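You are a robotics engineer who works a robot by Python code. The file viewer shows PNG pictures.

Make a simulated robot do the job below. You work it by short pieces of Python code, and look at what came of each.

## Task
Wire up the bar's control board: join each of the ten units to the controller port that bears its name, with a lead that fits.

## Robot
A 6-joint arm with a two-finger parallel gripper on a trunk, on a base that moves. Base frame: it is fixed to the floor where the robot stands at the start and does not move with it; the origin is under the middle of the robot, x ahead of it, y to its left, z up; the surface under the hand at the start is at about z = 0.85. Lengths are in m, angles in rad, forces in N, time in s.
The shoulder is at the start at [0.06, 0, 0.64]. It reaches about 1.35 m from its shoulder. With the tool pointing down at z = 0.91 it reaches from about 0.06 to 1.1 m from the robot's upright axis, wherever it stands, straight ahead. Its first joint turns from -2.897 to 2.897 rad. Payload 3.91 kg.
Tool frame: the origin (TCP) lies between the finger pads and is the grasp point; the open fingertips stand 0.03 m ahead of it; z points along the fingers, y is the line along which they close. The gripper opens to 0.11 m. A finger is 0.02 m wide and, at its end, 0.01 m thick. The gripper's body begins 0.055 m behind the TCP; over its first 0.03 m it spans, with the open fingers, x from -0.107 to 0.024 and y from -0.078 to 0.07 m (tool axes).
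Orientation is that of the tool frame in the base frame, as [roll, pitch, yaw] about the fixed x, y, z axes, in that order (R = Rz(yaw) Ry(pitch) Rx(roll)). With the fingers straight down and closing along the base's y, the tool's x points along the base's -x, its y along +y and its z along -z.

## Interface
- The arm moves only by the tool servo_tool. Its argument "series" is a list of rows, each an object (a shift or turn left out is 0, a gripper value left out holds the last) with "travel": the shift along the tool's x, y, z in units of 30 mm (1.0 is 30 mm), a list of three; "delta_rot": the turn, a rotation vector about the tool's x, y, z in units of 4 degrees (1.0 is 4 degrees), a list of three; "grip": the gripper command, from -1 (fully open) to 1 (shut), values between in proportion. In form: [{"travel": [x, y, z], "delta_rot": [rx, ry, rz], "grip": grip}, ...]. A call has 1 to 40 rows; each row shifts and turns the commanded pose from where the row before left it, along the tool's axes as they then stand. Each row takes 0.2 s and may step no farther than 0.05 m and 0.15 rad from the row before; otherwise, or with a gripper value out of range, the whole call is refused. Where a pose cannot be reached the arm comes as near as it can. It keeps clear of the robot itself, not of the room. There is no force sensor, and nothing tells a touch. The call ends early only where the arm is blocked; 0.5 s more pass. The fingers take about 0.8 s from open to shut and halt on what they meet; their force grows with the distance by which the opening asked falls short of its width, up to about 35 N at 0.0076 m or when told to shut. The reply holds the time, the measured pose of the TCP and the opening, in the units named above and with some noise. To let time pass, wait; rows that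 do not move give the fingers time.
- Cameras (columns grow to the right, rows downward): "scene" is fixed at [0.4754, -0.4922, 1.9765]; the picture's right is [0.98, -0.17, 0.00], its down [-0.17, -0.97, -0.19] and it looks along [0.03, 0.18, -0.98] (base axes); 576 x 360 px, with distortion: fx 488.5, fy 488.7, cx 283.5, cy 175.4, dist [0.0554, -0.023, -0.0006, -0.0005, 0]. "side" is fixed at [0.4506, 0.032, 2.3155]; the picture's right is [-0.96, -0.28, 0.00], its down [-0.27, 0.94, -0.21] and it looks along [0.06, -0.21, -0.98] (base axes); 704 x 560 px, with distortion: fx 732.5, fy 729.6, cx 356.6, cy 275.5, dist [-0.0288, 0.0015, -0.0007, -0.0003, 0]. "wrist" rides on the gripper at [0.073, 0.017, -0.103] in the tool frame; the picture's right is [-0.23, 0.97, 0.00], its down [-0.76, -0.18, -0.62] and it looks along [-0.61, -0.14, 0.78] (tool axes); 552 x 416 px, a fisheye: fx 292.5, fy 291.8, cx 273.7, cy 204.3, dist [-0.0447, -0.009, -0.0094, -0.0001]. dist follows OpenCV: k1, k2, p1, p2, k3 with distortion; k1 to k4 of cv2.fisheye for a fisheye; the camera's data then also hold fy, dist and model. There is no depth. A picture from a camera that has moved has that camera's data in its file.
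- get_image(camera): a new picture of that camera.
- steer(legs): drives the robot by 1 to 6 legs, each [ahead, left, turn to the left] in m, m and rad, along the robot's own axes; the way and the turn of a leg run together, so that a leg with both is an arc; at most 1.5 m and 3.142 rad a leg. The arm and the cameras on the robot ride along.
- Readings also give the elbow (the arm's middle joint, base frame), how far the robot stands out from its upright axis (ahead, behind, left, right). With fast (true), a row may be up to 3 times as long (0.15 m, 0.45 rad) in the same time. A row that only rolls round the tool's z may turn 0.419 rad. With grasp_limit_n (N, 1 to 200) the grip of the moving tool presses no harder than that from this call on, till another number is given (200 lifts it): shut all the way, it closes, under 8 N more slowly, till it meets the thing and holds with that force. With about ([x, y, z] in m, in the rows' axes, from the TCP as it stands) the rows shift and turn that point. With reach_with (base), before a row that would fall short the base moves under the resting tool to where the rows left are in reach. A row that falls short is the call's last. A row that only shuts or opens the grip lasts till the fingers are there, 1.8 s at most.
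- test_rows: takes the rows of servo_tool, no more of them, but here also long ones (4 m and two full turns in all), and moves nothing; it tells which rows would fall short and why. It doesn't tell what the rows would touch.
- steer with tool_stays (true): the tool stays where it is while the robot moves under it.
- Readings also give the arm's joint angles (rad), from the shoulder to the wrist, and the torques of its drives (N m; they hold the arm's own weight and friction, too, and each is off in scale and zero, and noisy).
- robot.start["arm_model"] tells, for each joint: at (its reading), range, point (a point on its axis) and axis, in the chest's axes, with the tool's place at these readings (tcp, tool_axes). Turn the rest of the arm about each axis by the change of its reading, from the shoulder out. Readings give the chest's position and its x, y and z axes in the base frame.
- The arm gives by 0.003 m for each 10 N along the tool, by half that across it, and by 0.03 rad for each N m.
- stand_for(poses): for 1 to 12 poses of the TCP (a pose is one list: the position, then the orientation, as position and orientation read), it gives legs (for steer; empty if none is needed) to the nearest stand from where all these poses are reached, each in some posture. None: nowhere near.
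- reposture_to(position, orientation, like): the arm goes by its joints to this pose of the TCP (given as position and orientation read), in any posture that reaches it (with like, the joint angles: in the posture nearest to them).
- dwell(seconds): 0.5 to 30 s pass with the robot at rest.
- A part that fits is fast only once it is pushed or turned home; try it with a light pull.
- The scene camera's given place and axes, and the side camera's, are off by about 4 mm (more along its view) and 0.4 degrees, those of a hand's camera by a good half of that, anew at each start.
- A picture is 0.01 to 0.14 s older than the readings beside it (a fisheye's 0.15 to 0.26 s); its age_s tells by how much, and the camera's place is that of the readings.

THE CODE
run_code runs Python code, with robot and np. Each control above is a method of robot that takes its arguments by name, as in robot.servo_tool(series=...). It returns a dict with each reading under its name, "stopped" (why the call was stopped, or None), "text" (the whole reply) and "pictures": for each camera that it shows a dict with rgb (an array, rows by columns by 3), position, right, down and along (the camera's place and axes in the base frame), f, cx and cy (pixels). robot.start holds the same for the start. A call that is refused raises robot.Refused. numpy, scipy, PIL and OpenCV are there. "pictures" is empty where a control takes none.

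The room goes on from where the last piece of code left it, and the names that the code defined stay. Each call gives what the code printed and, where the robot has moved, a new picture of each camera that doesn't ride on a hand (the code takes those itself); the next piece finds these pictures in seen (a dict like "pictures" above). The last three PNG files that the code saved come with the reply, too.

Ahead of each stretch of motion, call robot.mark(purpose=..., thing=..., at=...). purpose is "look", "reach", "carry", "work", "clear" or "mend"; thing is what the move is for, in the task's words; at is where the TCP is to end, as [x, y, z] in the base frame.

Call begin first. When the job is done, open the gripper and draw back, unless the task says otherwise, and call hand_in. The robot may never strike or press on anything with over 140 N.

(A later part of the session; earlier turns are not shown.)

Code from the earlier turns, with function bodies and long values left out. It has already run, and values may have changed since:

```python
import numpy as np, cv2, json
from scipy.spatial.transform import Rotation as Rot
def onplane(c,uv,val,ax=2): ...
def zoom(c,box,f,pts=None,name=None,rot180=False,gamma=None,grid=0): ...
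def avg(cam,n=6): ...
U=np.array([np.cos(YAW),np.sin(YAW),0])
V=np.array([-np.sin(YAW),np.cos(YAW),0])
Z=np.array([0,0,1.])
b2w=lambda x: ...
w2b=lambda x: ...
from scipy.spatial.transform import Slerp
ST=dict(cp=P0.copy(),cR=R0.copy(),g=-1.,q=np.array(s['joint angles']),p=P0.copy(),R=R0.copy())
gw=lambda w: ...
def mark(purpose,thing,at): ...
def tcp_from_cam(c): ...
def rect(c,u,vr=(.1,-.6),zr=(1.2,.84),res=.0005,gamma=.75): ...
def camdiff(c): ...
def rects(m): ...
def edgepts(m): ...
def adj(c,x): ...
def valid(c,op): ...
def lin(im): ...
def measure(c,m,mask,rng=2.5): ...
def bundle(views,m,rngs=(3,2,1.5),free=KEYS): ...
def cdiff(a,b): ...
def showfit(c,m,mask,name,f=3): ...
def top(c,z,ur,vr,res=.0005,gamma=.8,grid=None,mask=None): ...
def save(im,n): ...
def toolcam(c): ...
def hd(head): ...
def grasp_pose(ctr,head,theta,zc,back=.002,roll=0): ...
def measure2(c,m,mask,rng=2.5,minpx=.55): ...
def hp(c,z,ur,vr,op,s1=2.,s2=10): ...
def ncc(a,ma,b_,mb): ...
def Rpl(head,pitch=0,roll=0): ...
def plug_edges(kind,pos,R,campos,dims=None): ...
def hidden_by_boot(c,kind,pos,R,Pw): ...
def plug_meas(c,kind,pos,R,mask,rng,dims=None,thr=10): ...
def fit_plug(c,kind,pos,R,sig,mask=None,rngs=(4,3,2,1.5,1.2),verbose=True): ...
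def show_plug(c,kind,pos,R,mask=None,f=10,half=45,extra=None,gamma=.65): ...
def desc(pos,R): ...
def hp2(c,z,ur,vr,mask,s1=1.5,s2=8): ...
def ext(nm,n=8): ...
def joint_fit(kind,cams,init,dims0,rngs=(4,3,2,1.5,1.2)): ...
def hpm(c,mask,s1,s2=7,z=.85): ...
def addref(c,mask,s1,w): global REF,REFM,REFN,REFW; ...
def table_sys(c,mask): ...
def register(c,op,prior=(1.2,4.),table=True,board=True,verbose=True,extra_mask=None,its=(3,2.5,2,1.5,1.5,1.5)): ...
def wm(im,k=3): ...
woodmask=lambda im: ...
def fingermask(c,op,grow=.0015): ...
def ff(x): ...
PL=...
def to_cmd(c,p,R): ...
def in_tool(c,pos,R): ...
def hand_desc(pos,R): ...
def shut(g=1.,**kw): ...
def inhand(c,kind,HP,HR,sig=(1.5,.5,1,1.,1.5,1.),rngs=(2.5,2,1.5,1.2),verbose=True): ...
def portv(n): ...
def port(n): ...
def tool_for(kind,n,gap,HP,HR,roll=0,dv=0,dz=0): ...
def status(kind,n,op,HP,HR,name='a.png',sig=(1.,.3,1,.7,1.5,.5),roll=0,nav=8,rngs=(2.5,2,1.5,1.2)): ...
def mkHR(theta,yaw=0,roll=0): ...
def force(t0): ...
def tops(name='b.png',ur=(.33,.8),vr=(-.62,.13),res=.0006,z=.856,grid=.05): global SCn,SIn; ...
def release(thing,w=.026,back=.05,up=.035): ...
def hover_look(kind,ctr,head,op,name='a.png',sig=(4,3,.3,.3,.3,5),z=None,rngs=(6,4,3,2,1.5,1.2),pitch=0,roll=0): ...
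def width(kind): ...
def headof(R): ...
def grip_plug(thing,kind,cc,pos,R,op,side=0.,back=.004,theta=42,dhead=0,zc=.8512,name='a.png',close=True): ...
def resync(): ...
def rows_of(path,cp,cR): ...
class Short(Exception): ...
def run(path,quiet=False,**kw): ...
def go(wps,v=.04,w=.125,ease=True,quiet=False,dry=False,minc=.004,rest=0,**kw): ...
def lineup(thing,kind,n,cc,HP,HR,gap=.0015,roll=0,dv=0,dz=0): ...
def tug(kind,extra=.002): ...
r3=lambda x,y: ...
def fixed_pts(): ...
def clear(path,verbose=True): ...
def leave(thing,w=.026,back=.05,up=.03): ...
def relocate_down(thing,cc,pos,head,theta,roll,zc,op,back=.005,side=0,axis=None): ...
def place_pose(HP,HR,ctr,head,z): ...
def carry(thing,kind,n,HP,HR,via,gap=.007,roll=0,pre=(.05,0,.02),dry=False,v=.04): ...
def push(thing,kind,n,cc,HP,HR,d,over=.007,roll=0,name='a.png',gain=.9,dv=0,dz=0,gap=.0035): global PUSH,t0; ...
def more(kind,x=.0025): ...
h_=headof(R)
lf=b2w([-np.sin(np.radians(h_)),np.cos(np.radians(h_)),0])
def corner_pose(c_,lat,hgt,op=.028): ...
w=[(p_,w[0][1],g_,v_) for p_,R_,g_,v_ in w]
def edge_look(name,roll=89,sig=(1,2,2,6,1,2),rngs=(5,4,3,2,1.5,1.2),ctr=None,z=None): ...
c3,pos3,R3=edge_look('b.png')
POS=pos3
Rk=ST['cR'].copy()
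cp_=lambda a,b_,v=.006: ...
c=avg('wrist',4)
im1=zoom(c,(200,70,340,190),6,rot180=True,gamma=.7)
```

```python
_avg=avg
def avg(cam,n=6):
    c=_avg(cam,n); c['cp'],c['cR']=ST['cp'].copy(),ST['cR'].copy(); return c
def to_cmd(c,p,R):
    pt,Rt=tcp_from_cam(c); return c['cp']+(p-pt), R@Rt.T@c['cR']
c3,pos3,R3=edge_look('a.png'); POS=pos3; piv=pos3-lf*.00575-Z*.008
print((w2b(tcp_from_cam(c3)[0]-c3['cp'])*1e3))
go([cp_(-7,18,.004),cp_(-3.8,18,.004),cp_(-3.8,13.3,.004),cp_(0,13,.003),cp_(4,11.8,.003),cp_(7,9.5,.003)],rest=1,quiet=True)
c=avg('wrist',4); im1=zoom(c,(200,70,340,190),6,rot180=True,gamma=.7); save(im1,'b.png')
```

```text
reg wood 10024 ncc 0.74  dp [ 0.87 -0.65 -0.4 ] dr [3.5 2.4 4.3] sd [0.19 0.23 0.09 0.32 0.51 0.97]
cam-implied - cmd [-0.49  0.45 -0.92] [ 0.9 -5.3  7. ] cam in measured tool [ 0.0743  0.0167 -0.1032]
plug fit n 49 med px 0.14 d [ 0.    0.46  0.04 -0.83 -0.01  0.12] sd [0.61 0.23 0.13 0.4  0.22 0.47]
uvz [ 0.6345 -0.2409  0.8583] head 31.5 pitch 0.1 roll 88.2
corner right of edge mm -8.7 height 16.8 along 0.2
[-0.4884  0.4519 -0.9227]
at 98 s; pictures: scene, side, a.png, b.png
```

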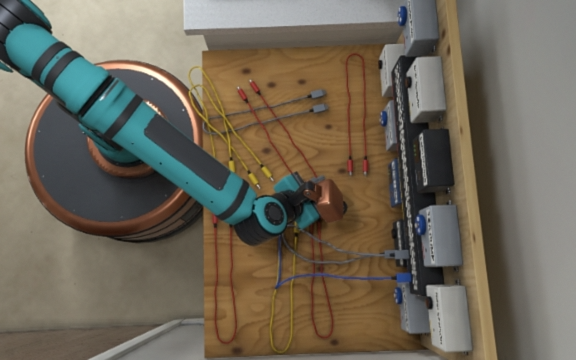

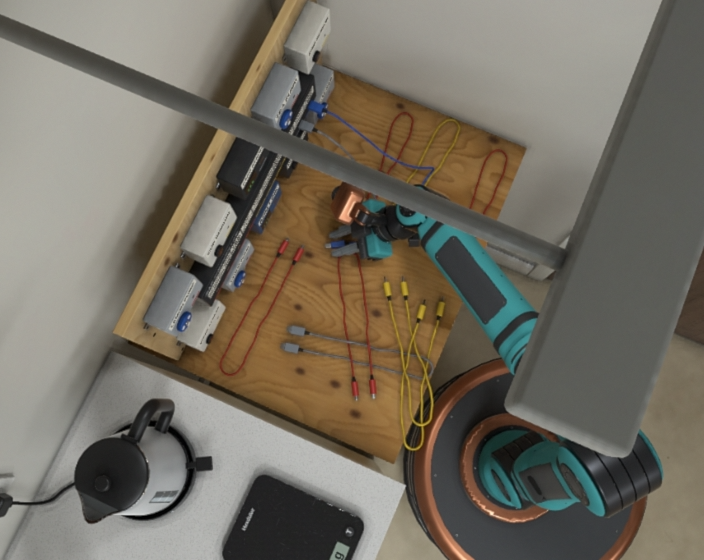

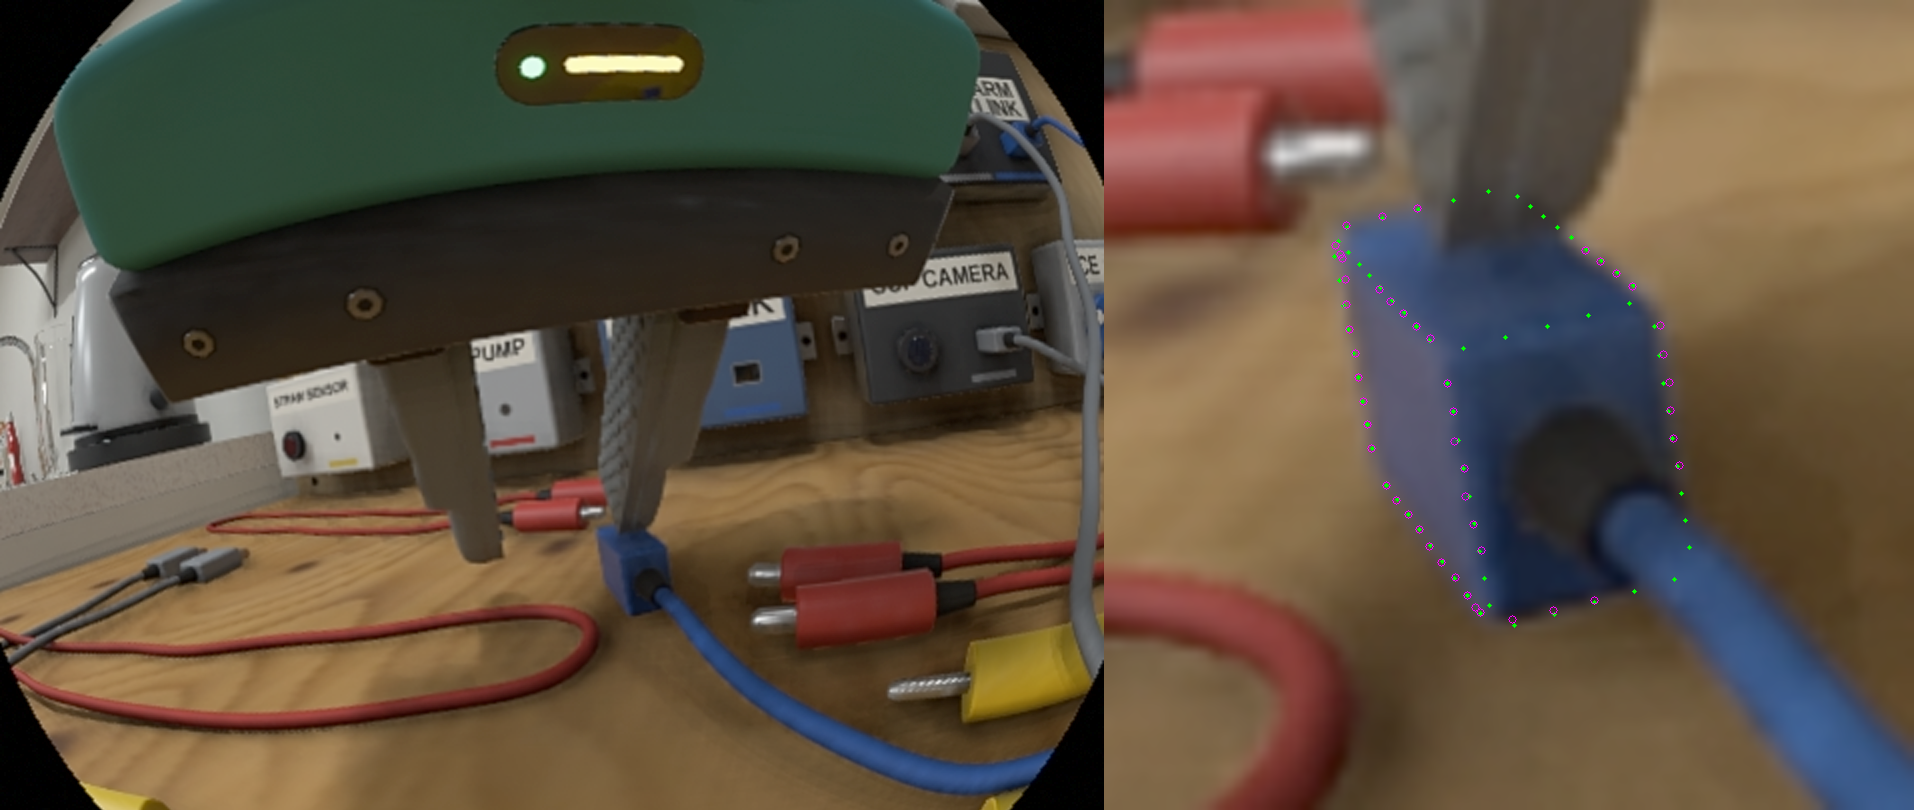

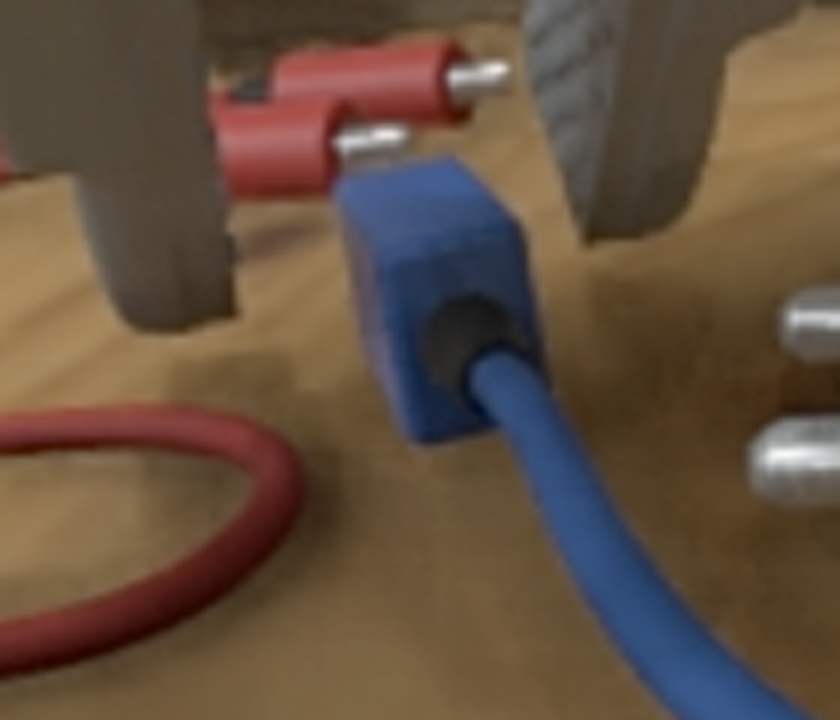

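```python
c3,pos3,R3=edge_look('a.png',sig=(2,2,3,6,1,3)); POS=pos3; h_=headof(R3)
pg,Rg=grasp_pose(w2b(pos3)[:2],h_,58,pos3[2]-.008+.0100,back=.0025); pc,Rc=to_cmd(c3,pg,Rg)
mark('mend','second blue plug, to lay it flat',pc)
go([(pc,Rc,None,.015)],rest=1); shut()
c=avg('wrist',6); c5=register(c,.012,board=False,prior=(1.5,5))
HPe,HRe=(pos3-pg)@Rg,Rg.T@Rpl(h_,0,90); HPe[1]=0
mk=fingermask(c,.011,.0002)==0
HPe,HRe=fit_plug(toolcam(c),'blue',HPe,HRe,(1,1,.3,1,.5,1),mk,(3,2,1.5,1.2)); print(HPe*1e3); save(show_plug(toolcam(c),'blue',HPe,HRe,mk,f=8),'b.png')
Rp=Rpl(22,0,90+52); Rt=Rp@HRe.T; pp=b2w([.64,-.125,.85+.008*np.cos(np.radians(52))+.00575*np.sin(np.radians(52))+.0015]); pt=pp-Rt@HPe
pe,Re=to_cmd(c5,pt,Rt)
for nm,q in(('inner',(.0098,-.0058,.03)),('outer',(.0098,-.016,.03))): print(nm,w2b(pt+Rt@q))
Rm=Slerp([0,1],Rot.from_matrix([ST['cR'],Re]))(.75).as_matrix()
wps=[(ST['cp']+Z*.02,None,None),(pe+Z*.03-V*.025,Rm,None),(pe+Z*.012,Re,None),(pe,Re,None,.008)]
go(wps,v=.03,dry=True)
```

```text
reg wood 8399 ncc 0.67  dp [ 0.23 -2.48 -1.15] dr [ 1.7 -3.7  2.2] sd [0.22 0.28 0.1  0.38 0.55 1.15]
cam-implied - cmd [-0.22  0.9  -2.17] [ 1.6 -6.   4.6] cam in measured tool [ 0.0746  0.0163 -0.1029]
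plug fit n 59 med px 0.18 d [-0.57  0.15 -0.42 -0.08  0.12 -0.83] sd [0.62 0.17 0.07 0.34 0.19 0.33]
uvz [ 0.6338 -0.2408  0.8584] head 31.6 pitch -0.8 roll 88.9
corner right of edge mm 7.0 height 8.2 along 1.1
rows 6 max dq 0.12 min|q6| 1.00 bad 0 q end [ 0.72 -0.    0.    1.97  0.59  1.01 -1.41]
clear wall 0.210 table 0.041 face 0.087 counter 0.338 plugs/knobs 0.099
t 99.1 tcp(b) [ 0.6254 -0.2473  0.8921] err mm [-0.1 -0.4 -1.2] rot mrad [-2.2 -3.  -1.6] open 0.0279
opening 0.0109 t 99.7 None
reg wood 13524 ncc 0.59  dp [ 0.56 -1.04 -1.17] dr [ 2.7 -4.   2.1] sd [0.18 0.18 0.13 0.32 0.71 0.69]
plug fit n 38 med px 0.18 d [-1.1  -1.05 -0.43 -1.6   0.03  0.15] sd [0.63 0.37 0.09 0.4  0.25 0.44]
[10.4279  0.4311 33.3303]
inner [ 0.6412 -0.1312  0.8578]
outer [ 0.6435 -0.1369  0.8496]
rows 12 max dq 0.08 min|q6| 1.02 bad 0 q end [ 0.69  0.15  0.    1.95  0.97  1.53 -0.96]
clear wall 0.211 table 0.007 face 0.043 counter 0.303 plugs/knobs 0.070
every row is in reach
at 100 s; pictures: scene, side, a.png, b.png
```

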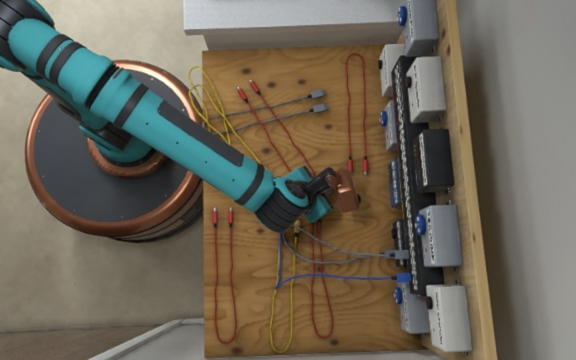

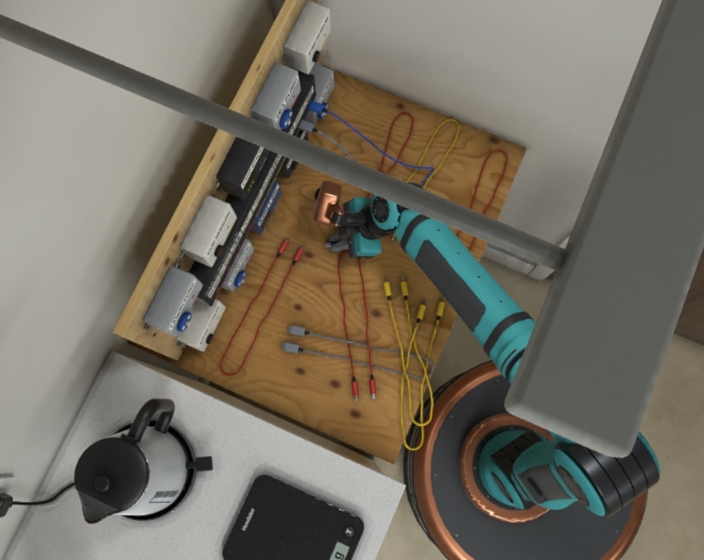

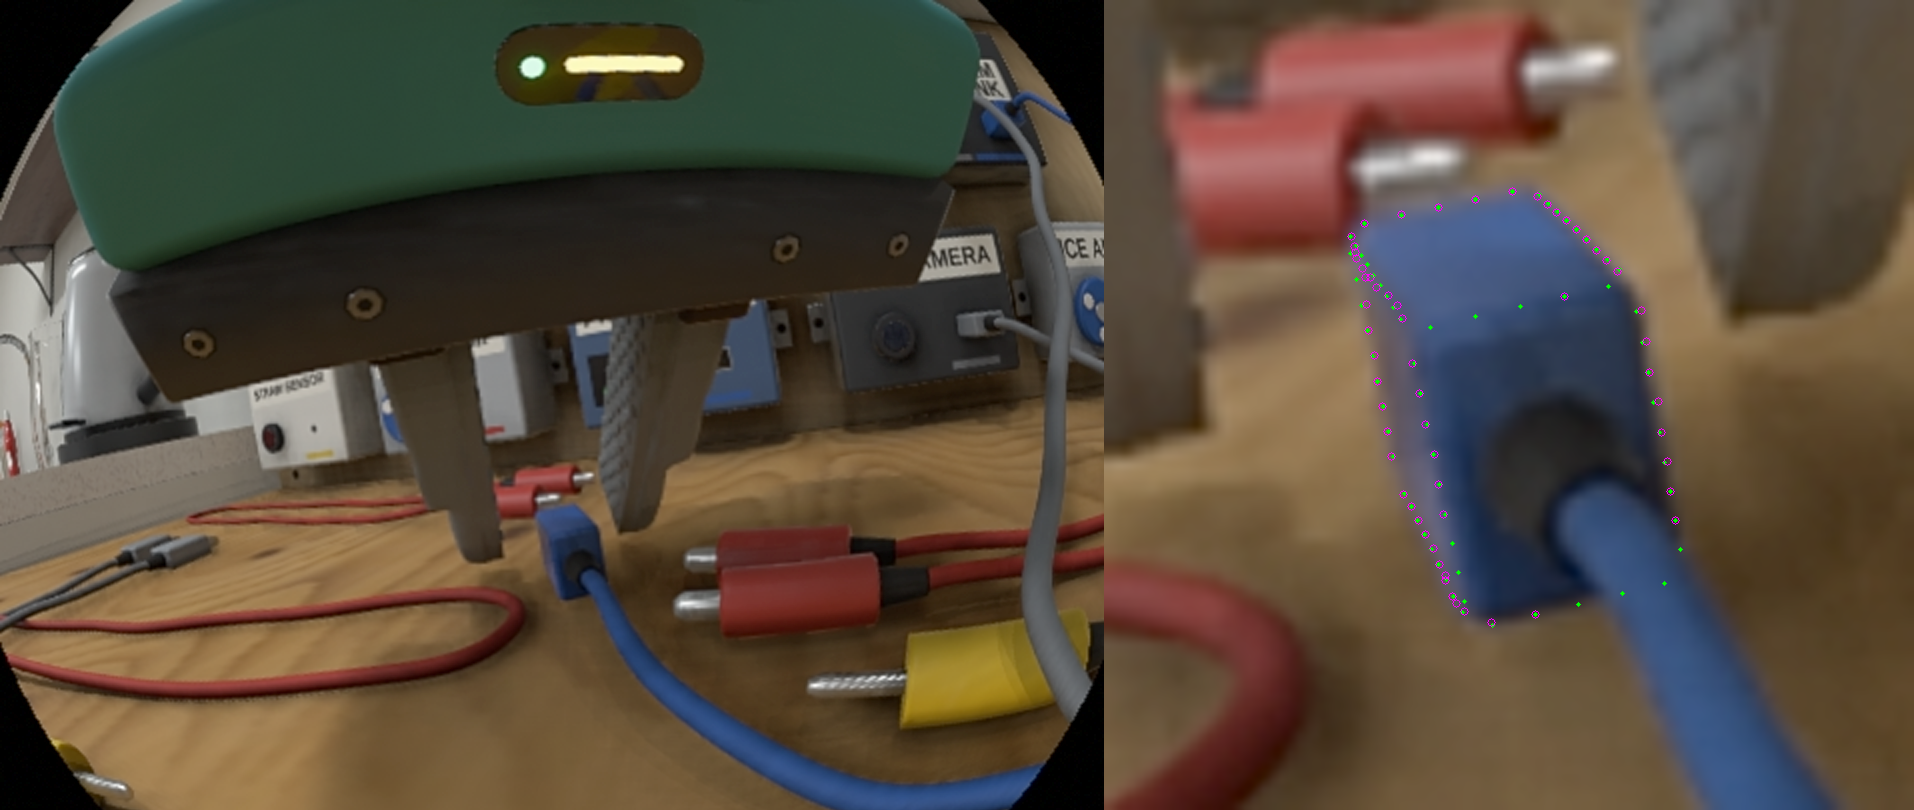

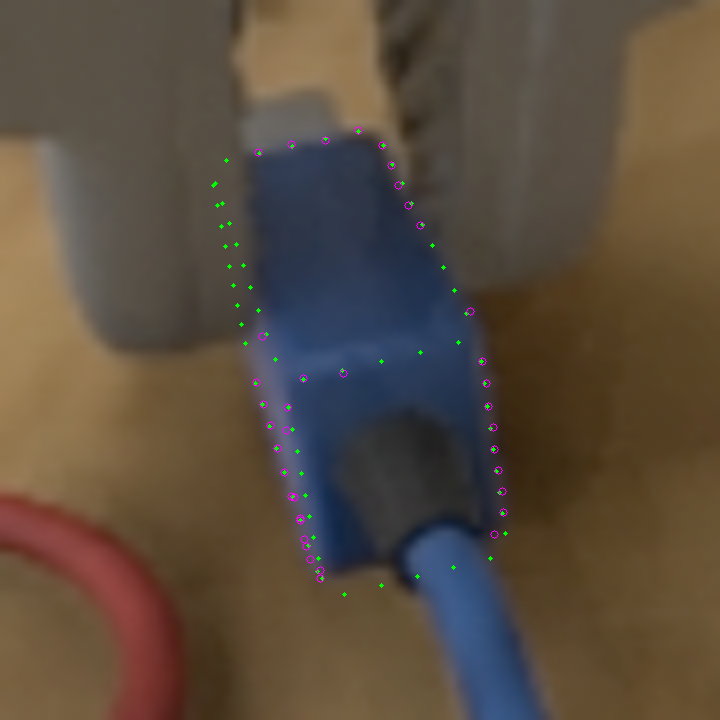

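```python
PL['blue']=dict(box=(.028,.0164,.0113))
pe=pe+Z*.0012
wps=[(ST['cp']+Z*.02,None,None),(pe+Z*.03-V*.025,Rm,None),(pe+Z*.012,Re,None),(pe,Re,None,.008)]
mark('mend','second blue plug, to lay it flat',pe)
go(wps,v=.03,rest=1)
rt=-b2w([-np.sin(np.radians(22)),np.cos(np.radians(22)),0])
c=avg('wrist',4); im0=zoom(c,(200,70,340,190),5,rot180=True,gamma=.7)
dl=.0075
path=[(pe+Z*dl*.79*min(1,(k+1)/3)+rt*x,Re,gw(.011+2*dl*min(1,k/2))) for k,x in enumerate((0,0,0,.003,.007,.011,.013))]
run(path+[path[-1]])
c=avg('wrist',4); save(np.hstack([im0,zoom(c,(200,70,340,190),5,rot180=True,gamma=.7)]),'a.png')
```

```text
rows 13 max dq 0.08 min|q6| 1.02 bad 0 q end [ 0.69  0.15  0.    1.94  0.97  1.53 -0.96]
clear wall 0.211 table 0.008 face 0.043 counter 0.303 plugs/knobs 0.070
t 102.6 tcp(b) [ 0.6427 -0.1524  0.8801] err mm [ 0.5  1.5 -2.7] rot mrad [-4.  -4.9 -4.7] open 0.0109
t 104.6 tcp(b) [ 0.6476 -0.1662  0.8872] err mm [ 0.5 -0.2 -1.5] rot mrad [-7.9 -5.6 -5. ] open 0.0257
at 105 s; pictures: scene, side, a.png
```

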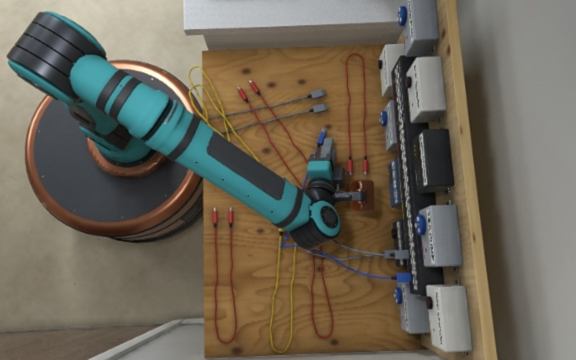

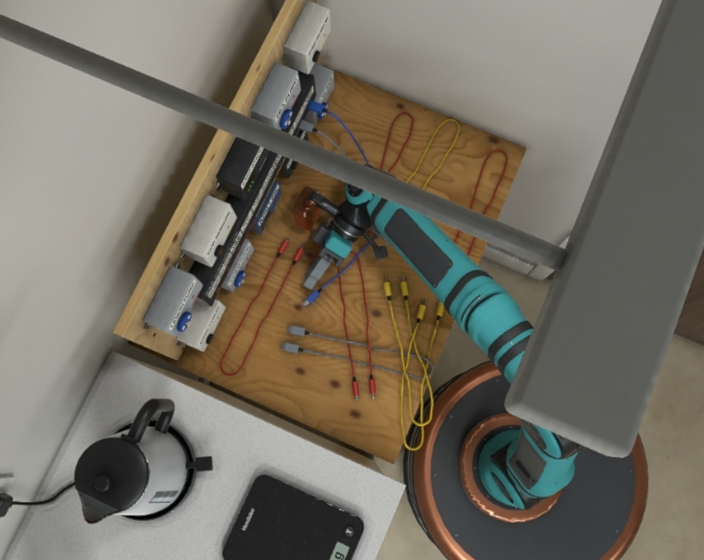

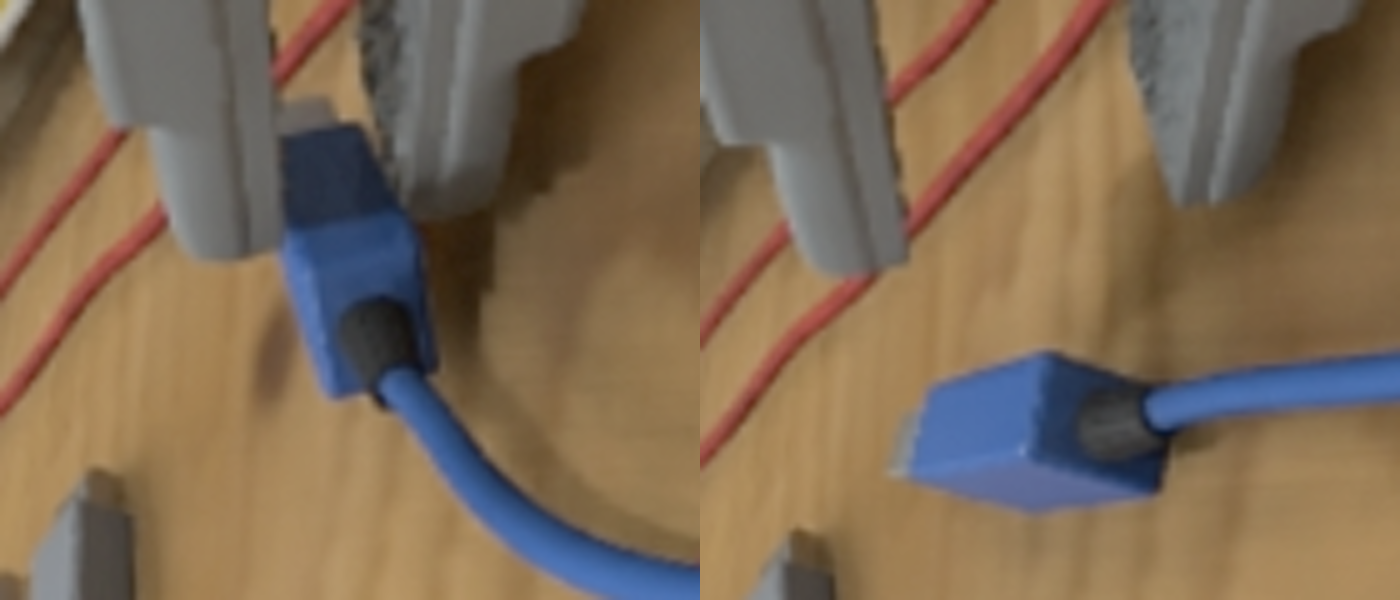

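```python
c6=register(avg('wrist',8),.026,board=False,prior=(1.5,5))
tops(ur=(.48,.82),vr=(-.5,0),res=.0005,grid=.02,z=.859)
ims=[]
for rl,z in((0,.8557),(90,.8582)):
    P0_=onplane(c6,[[340-(1030-700)/5,190-435/5]],z)[0]
    pos,R=fit_plug(c6,'blue',P0_,Rpl(62,0,rl),(4,4,4,8,3,8),None,(8,6,4,3,2,1.5,1.2)); print(desc(pos,R)); ims.append(show_plug(c6,'blue',pos,R,None,f=8))
save(np.hstack(ims),'a.png')
```

```text
reg wood 5331 ncc 0.56  dp [-0.05 -0.49 -0.27] dr [ 2.2 -2.8  1.6] sd [0.35 0.22 0.2  0.74 1.39 1.48]
plug fit n 36 med px 0.19 d [ 1.68  0.31  0.51 -0.78 -1.69 -1.82] sd [2.28 0.33 1.02 0.87 0.52 0.72]
uvz [ 0.6399 -0.1126  0.8562] head 60.2 pitch 1.7 roll -0.8
plug fit n 60 med px 0.13 d [-3.43  0.11 -0.88 -1.8   6.61 -0.03] sd [0.77 0.35 0.09 0.4  0.21 0.35]
uvz [ 0.634  -0.1209  0.8583] head 68.6 pitch -0.1 roll 88.2
at 105 s; pictures: b.png, a.png
```

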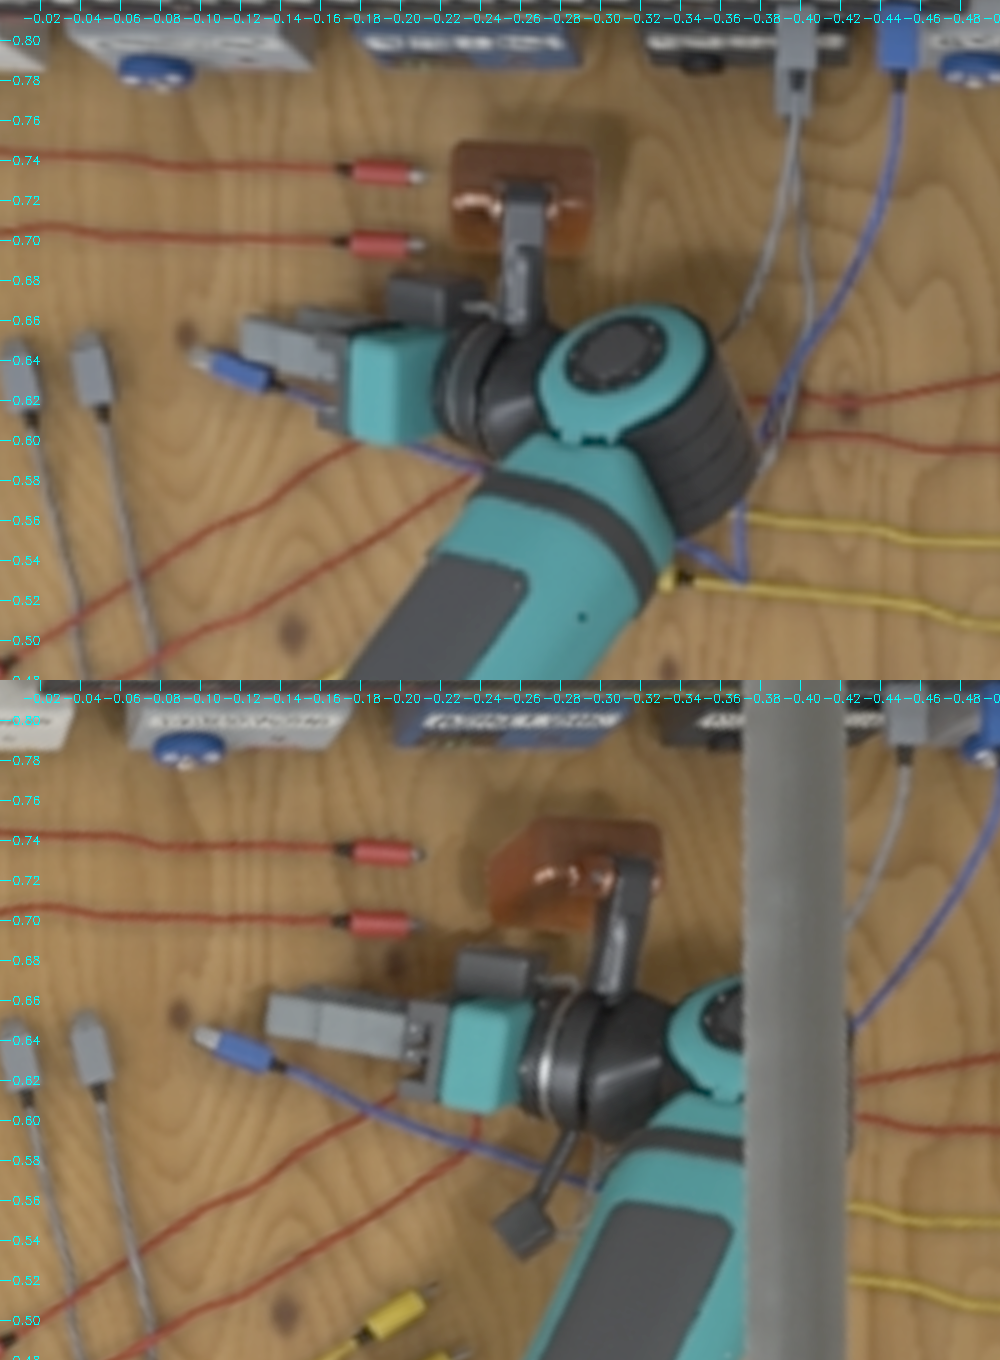

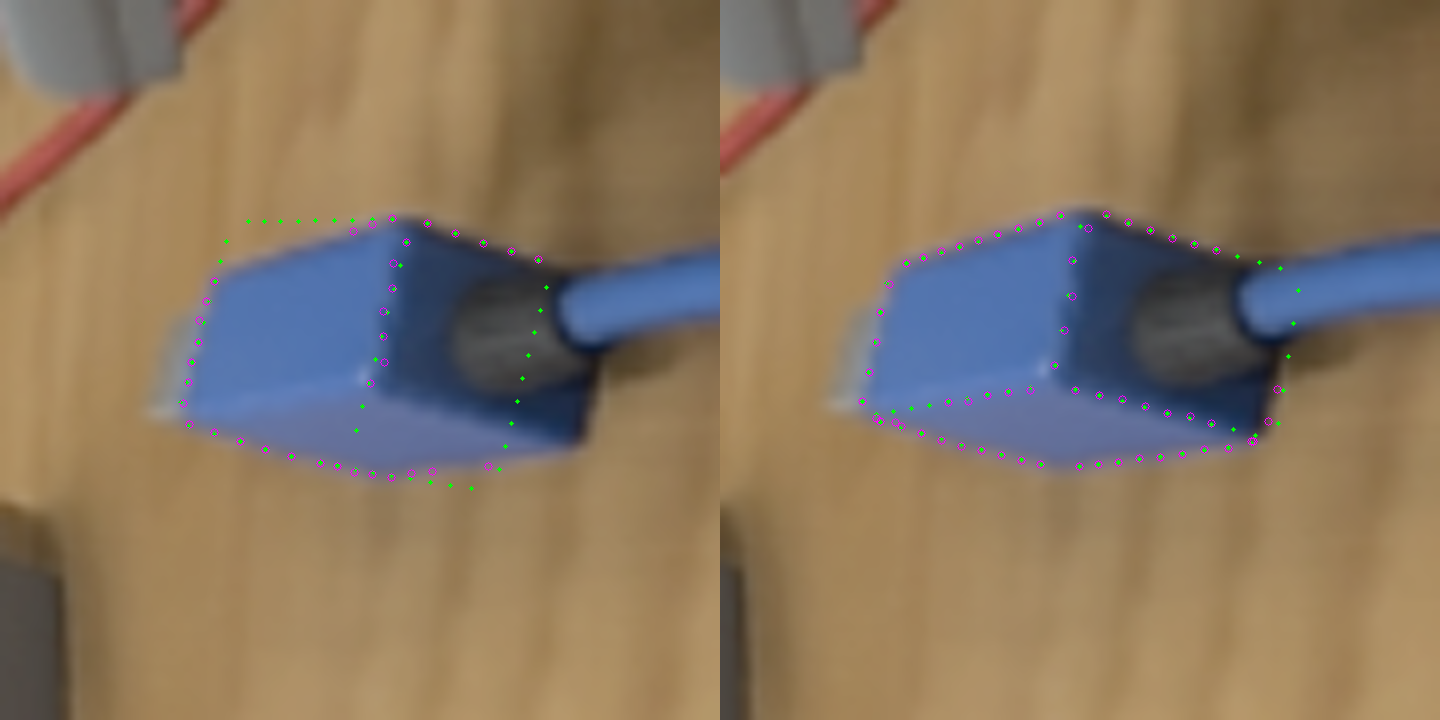

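```python
POS=pos; h_=headof(R); lf=b2w([-np.sin(np.radians(h_)),np.cos(np.radians(h_)),0])
pg,Rg=grasp_pose(w2b(pos-lf*.0065)[:2],h_,42,.8595,back=0); pc,Rc=to_cmd(c6,pg,Rg)
mark('mend','second blue plug, to lay it flat',pc-lf*.017+Z*.008)
Rm=Slerp([0,1],Rot.from_matrix([ST['cR'],Rc]))(.35).as_matrix()
go([(ST['cp']+Z*.03-U*.005,Rm,None),(pc+Z*.03,Rc,gw(.03)),(pc+Z*.018,Rc,None,.015)],rest=2)
c3,pos3,R3=hover_look('blue',w2b(pos)[:2],h_,.03,roll=89,z=pos[2],sig=(2,1,2,3,2,1),rngs=(4,3,2,1.5,1.2))
tops(ur=(.48,.82),vr=(-.5,0),res=.0005,grid=.02,z=.859)
```

```text
rows 14 max dq 0.11 min|q6| 1.38 bad 0 q end [ 0.64  0.05  0.    1.95  0.84  1.38 -1.97]
clear wall 0.202 table 0.015 face 0.037 counter 0.271 plugs/knobs 0.060
t 107.4 tcp(b) [ 0.6346 -0.1384  0.905 ] err mm [ 0.4  0.3 -1.6] rot mrad [-9.5 -2.1 -7.3] open 0.0301
reg wood 9064 ncc 0.64  dp [ 0.56 -0.74  0.04] dr [ 4.8 -1.4  2. ] sd [0.3  0.21 0.17 0.6  0.83 1.38]
cam-implied - cmd [ 0.85  0.72 -1.25] [-1.2 -5.3 -2.8] cam in measured tool [ 0.0732  0.0161 -0.1023]
plug fit n 46 med px 0.12 d [ 1.2  -0.46 -0.81  1.68  0.48 -0.13] sd [0.84 0.35 0.06 0.39 0.23 0.41]
uvz [ 0.6337 -0.1195  0.8578] head 69.1 pitch -0.1 roll 90.7
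at 107 s; pictures: scene, side, a.png, b.png
```

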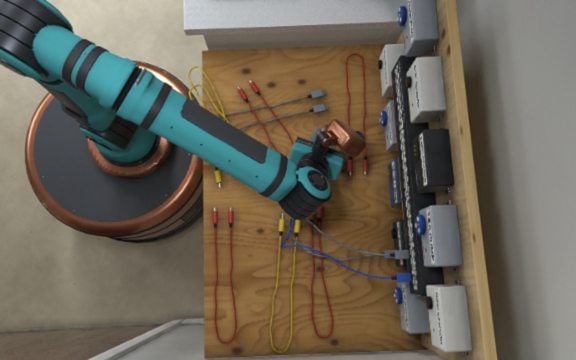

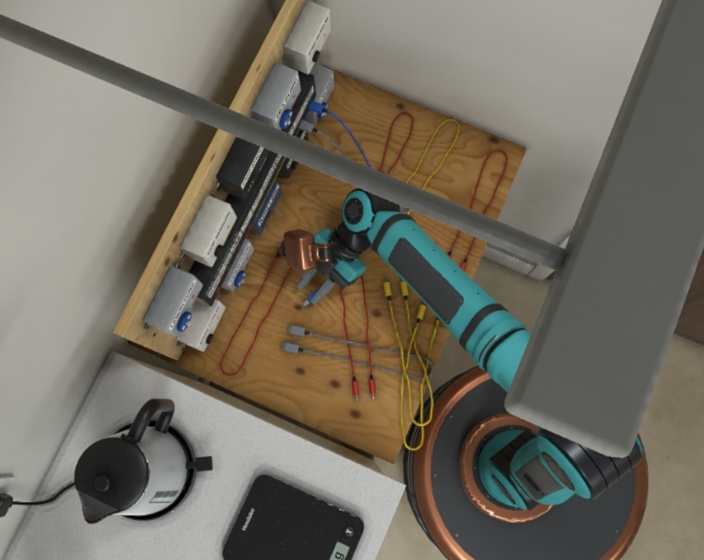

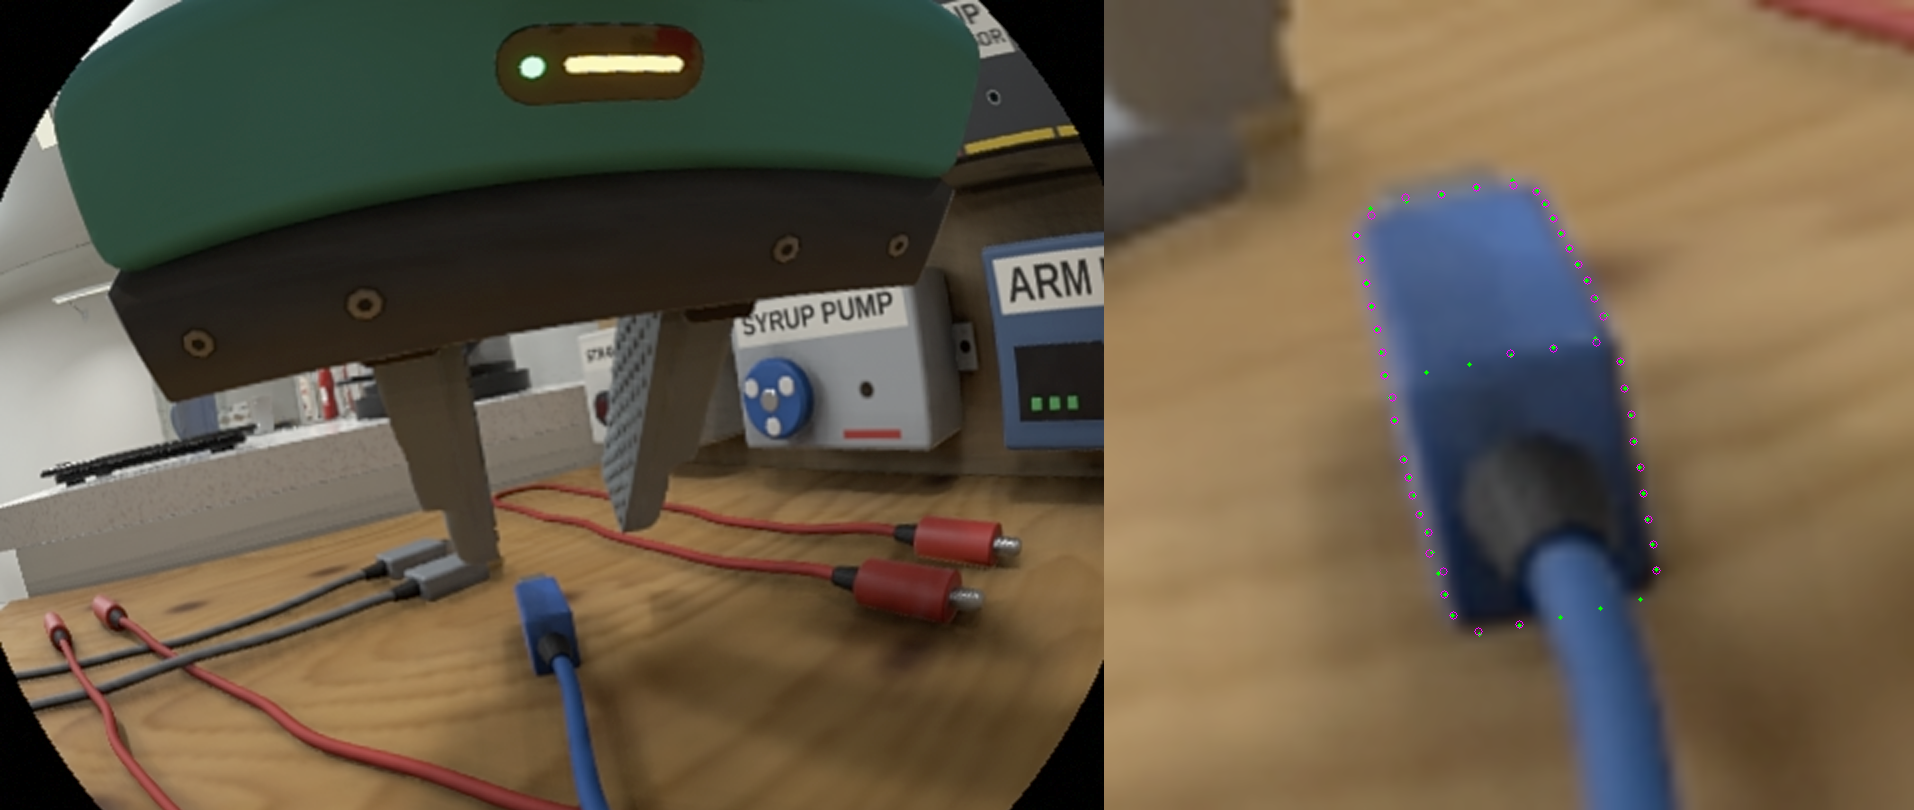

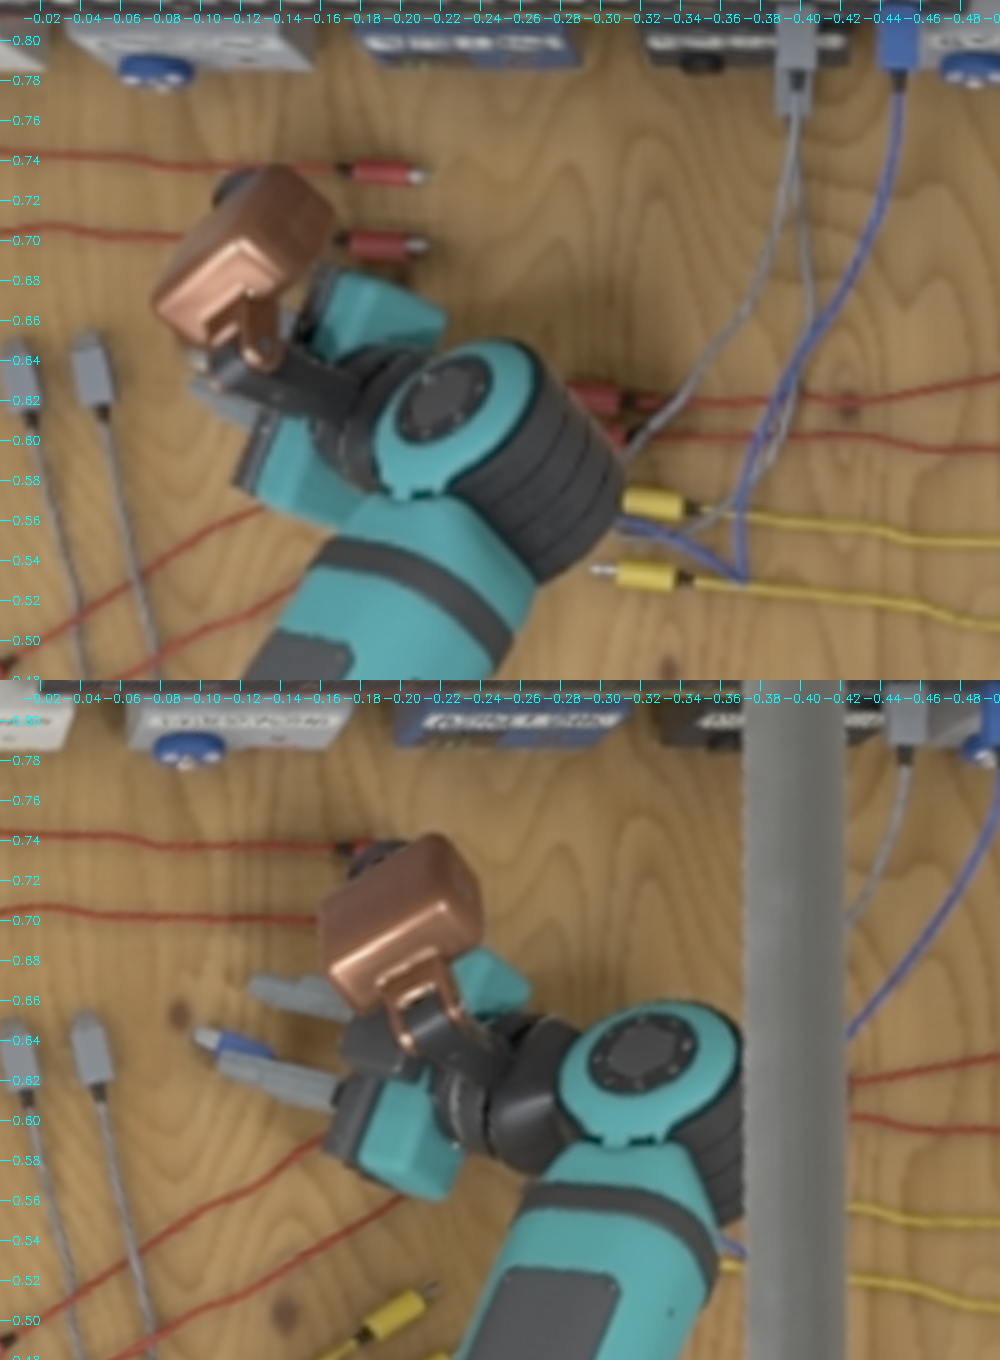

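```python
POS=pos3; h_=headof(R3); lf=b2w([-np.sin(np.radians(h_)),np.cos(np.radians(h_)),0]); Rk=ST['cR'].copy()
def lc(x,hh,v=.004):
    "left finger's inner corner x mm to the right of the plug's left face, hh mm above the table"
    P=pos3+lf*(.0055-x*1e-3-.015); pg,Rg=grasp_pose(w2b(P)[:2],h_,42,pos3[2]-.008+hh*1e-3,back=0); return (to_cmd(c3,pg,Rg)[0],Rk,None,v)
go([lc(-2.5,19,.008),lc(-2.5,12.6,.005),lc(0,12.6),lc(4.5,15.6),lc(11,17.2),lc(18,17)],rest=1,quiet=True)
c=avg('wrist',4); save(zoom(c,(200,60,340,190),6,rot180=True,gamma=.7),'b.png')
```

```text
at 110 s; pictures: scene, side, b.png
```

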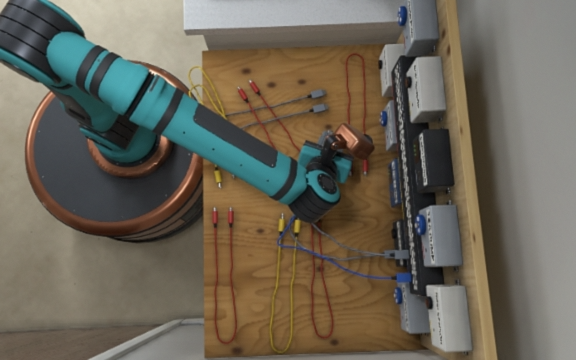

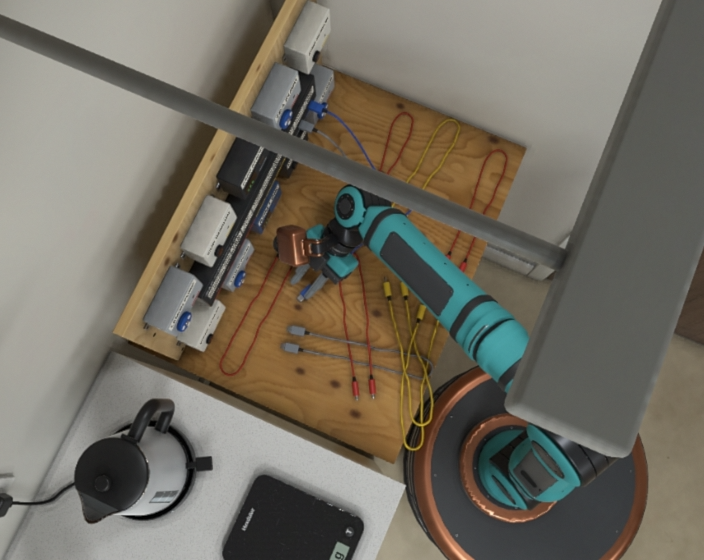

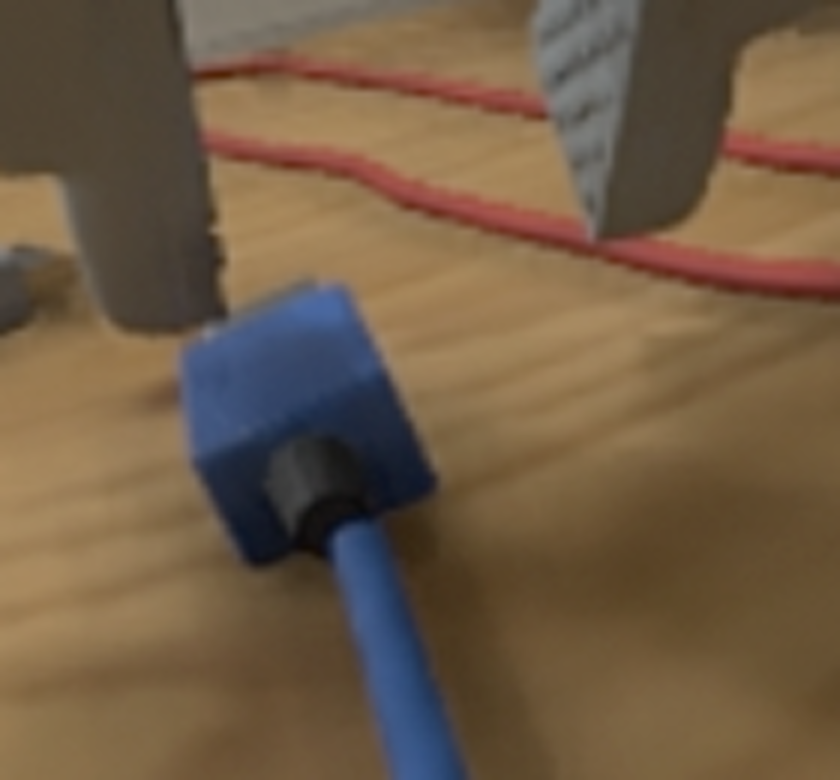

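```python
ct=w2b(pos3-lf*.016)[:2]
cc,pos,R=hover_look('blue',ct,h_,.03,roll=-8,z=.8565,sig=(2,4,2,10,2,4),rngs=(6,5,4,3,2,1.5,1.2))
```

```text
reg wood 6634 ncc 0.59  dp [ 0.91  0.23 -0.98] dr [4.  0.2 0.5] sd [0.36 0.27 0.21 0.89 1.21 1.9 ]
cam-implied - cmd [ 0.17  1.63 -2.04] [-2.2 -4.2 -4.8] cam in measured tool [ 0.0737  0.0166 -0.1016]
plug fit n 44 med px 0.15 d [-0.93  1.09  1.21 -5.13 -0.09 -0.93] sd [0.55 0.06 0.19 0.65 0.32 0.31]
uvz [ 0.6471 -0.1257  0.8575] head 68.2 pitch 0.3 roll -13.1
at 110 s; pictures: a.png
```

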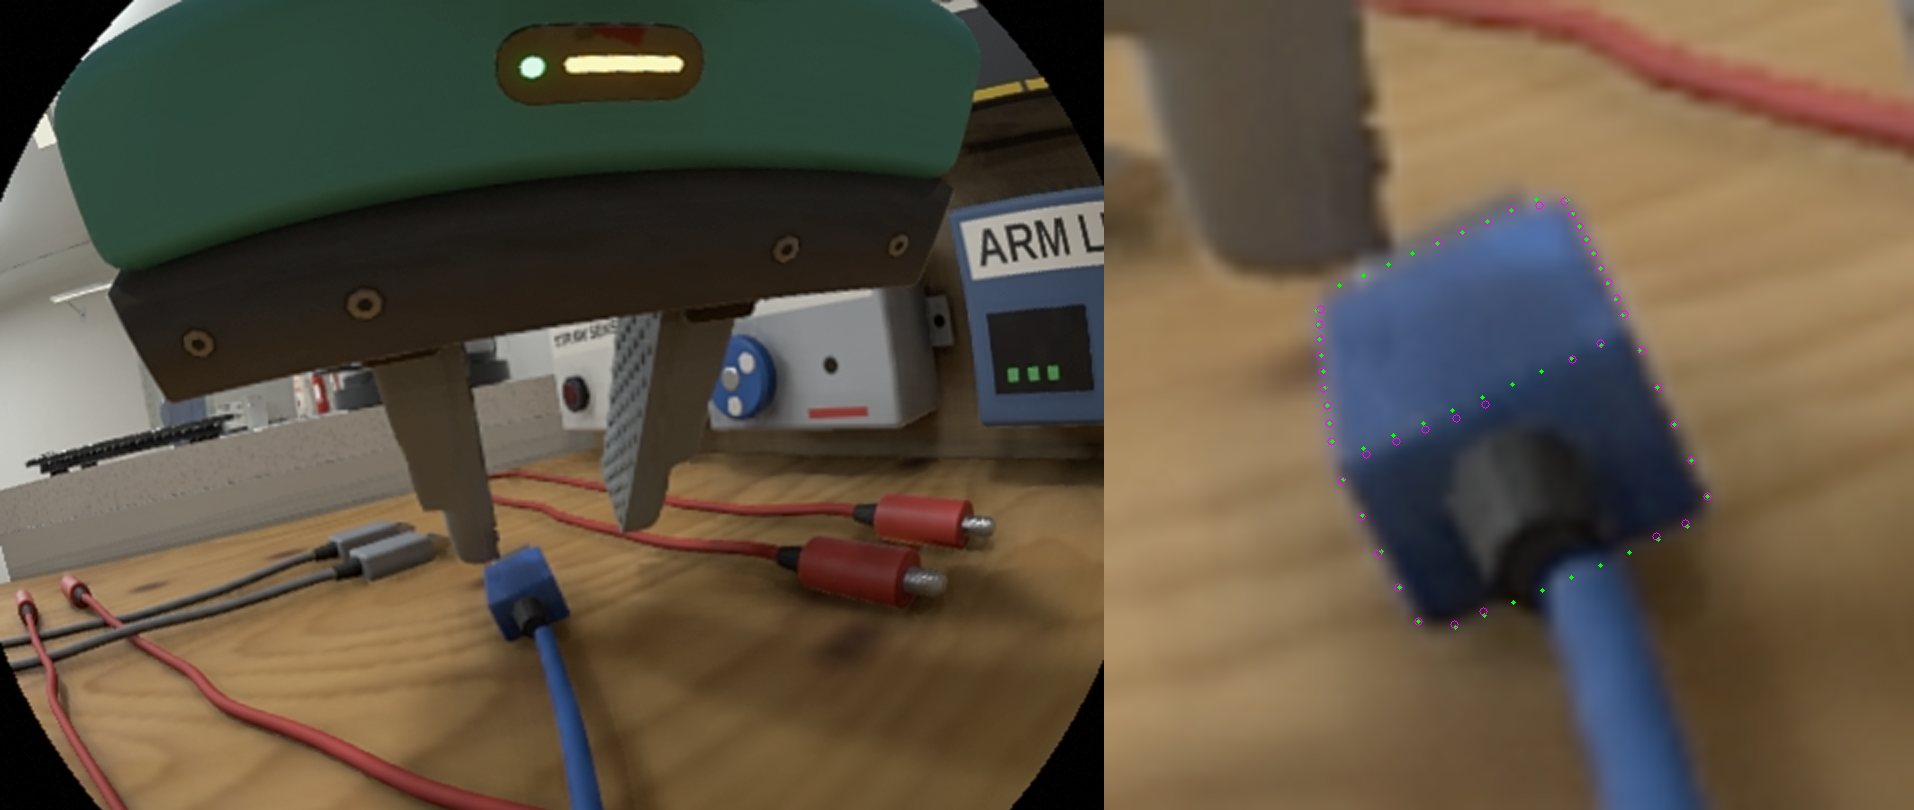

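```python
h_=headof(R); ct=w2b(pos-lf*.001)[:2]
pg,Rg=grasp_pose(ct,h_,42,.8505+.016,back=.004); pc,Rc=to_cmd(cc,pg,Rg)
mark('reach','blue lead for ARM LINK, second plug',pc-Z*.016)
go([(pc,Rc,None,.008)],rest=2,quiet=True)
cc,pos,R=hover_look('blue',ct,h_,.03,roll=-5,z=.8565,sig=(2,3,2,10,2,3),rngs=(5,4,3,2,1.5,1.2))
```

```text
reg wood 6407 ncc 0.58  dp [ 1.13 -1.65 -0.42] dr [ 4.9 -1.6  2.4] sd [0.35 0.29 0.21 0.86 1.24 1.92]
cam-implied - cmd [ 0.19  0.26 -2.99] [ 1.7 -7.2 -2.4] cam in measured tool [ 0.0749  0.0166 -0.1018]
plug fit n 62 med px 0.18 d [-0.53 -0.44 -0.77  3.77 -1.47  0.2 ] sd [0.65 0.06 0.21 0.5  0.27 0.23]
uvz [ 0.6483 -0.1267  0.8558] head 68.5 pitch 1.5 roll -1.2
at 112 s; pictures: scene, side, a.png
```

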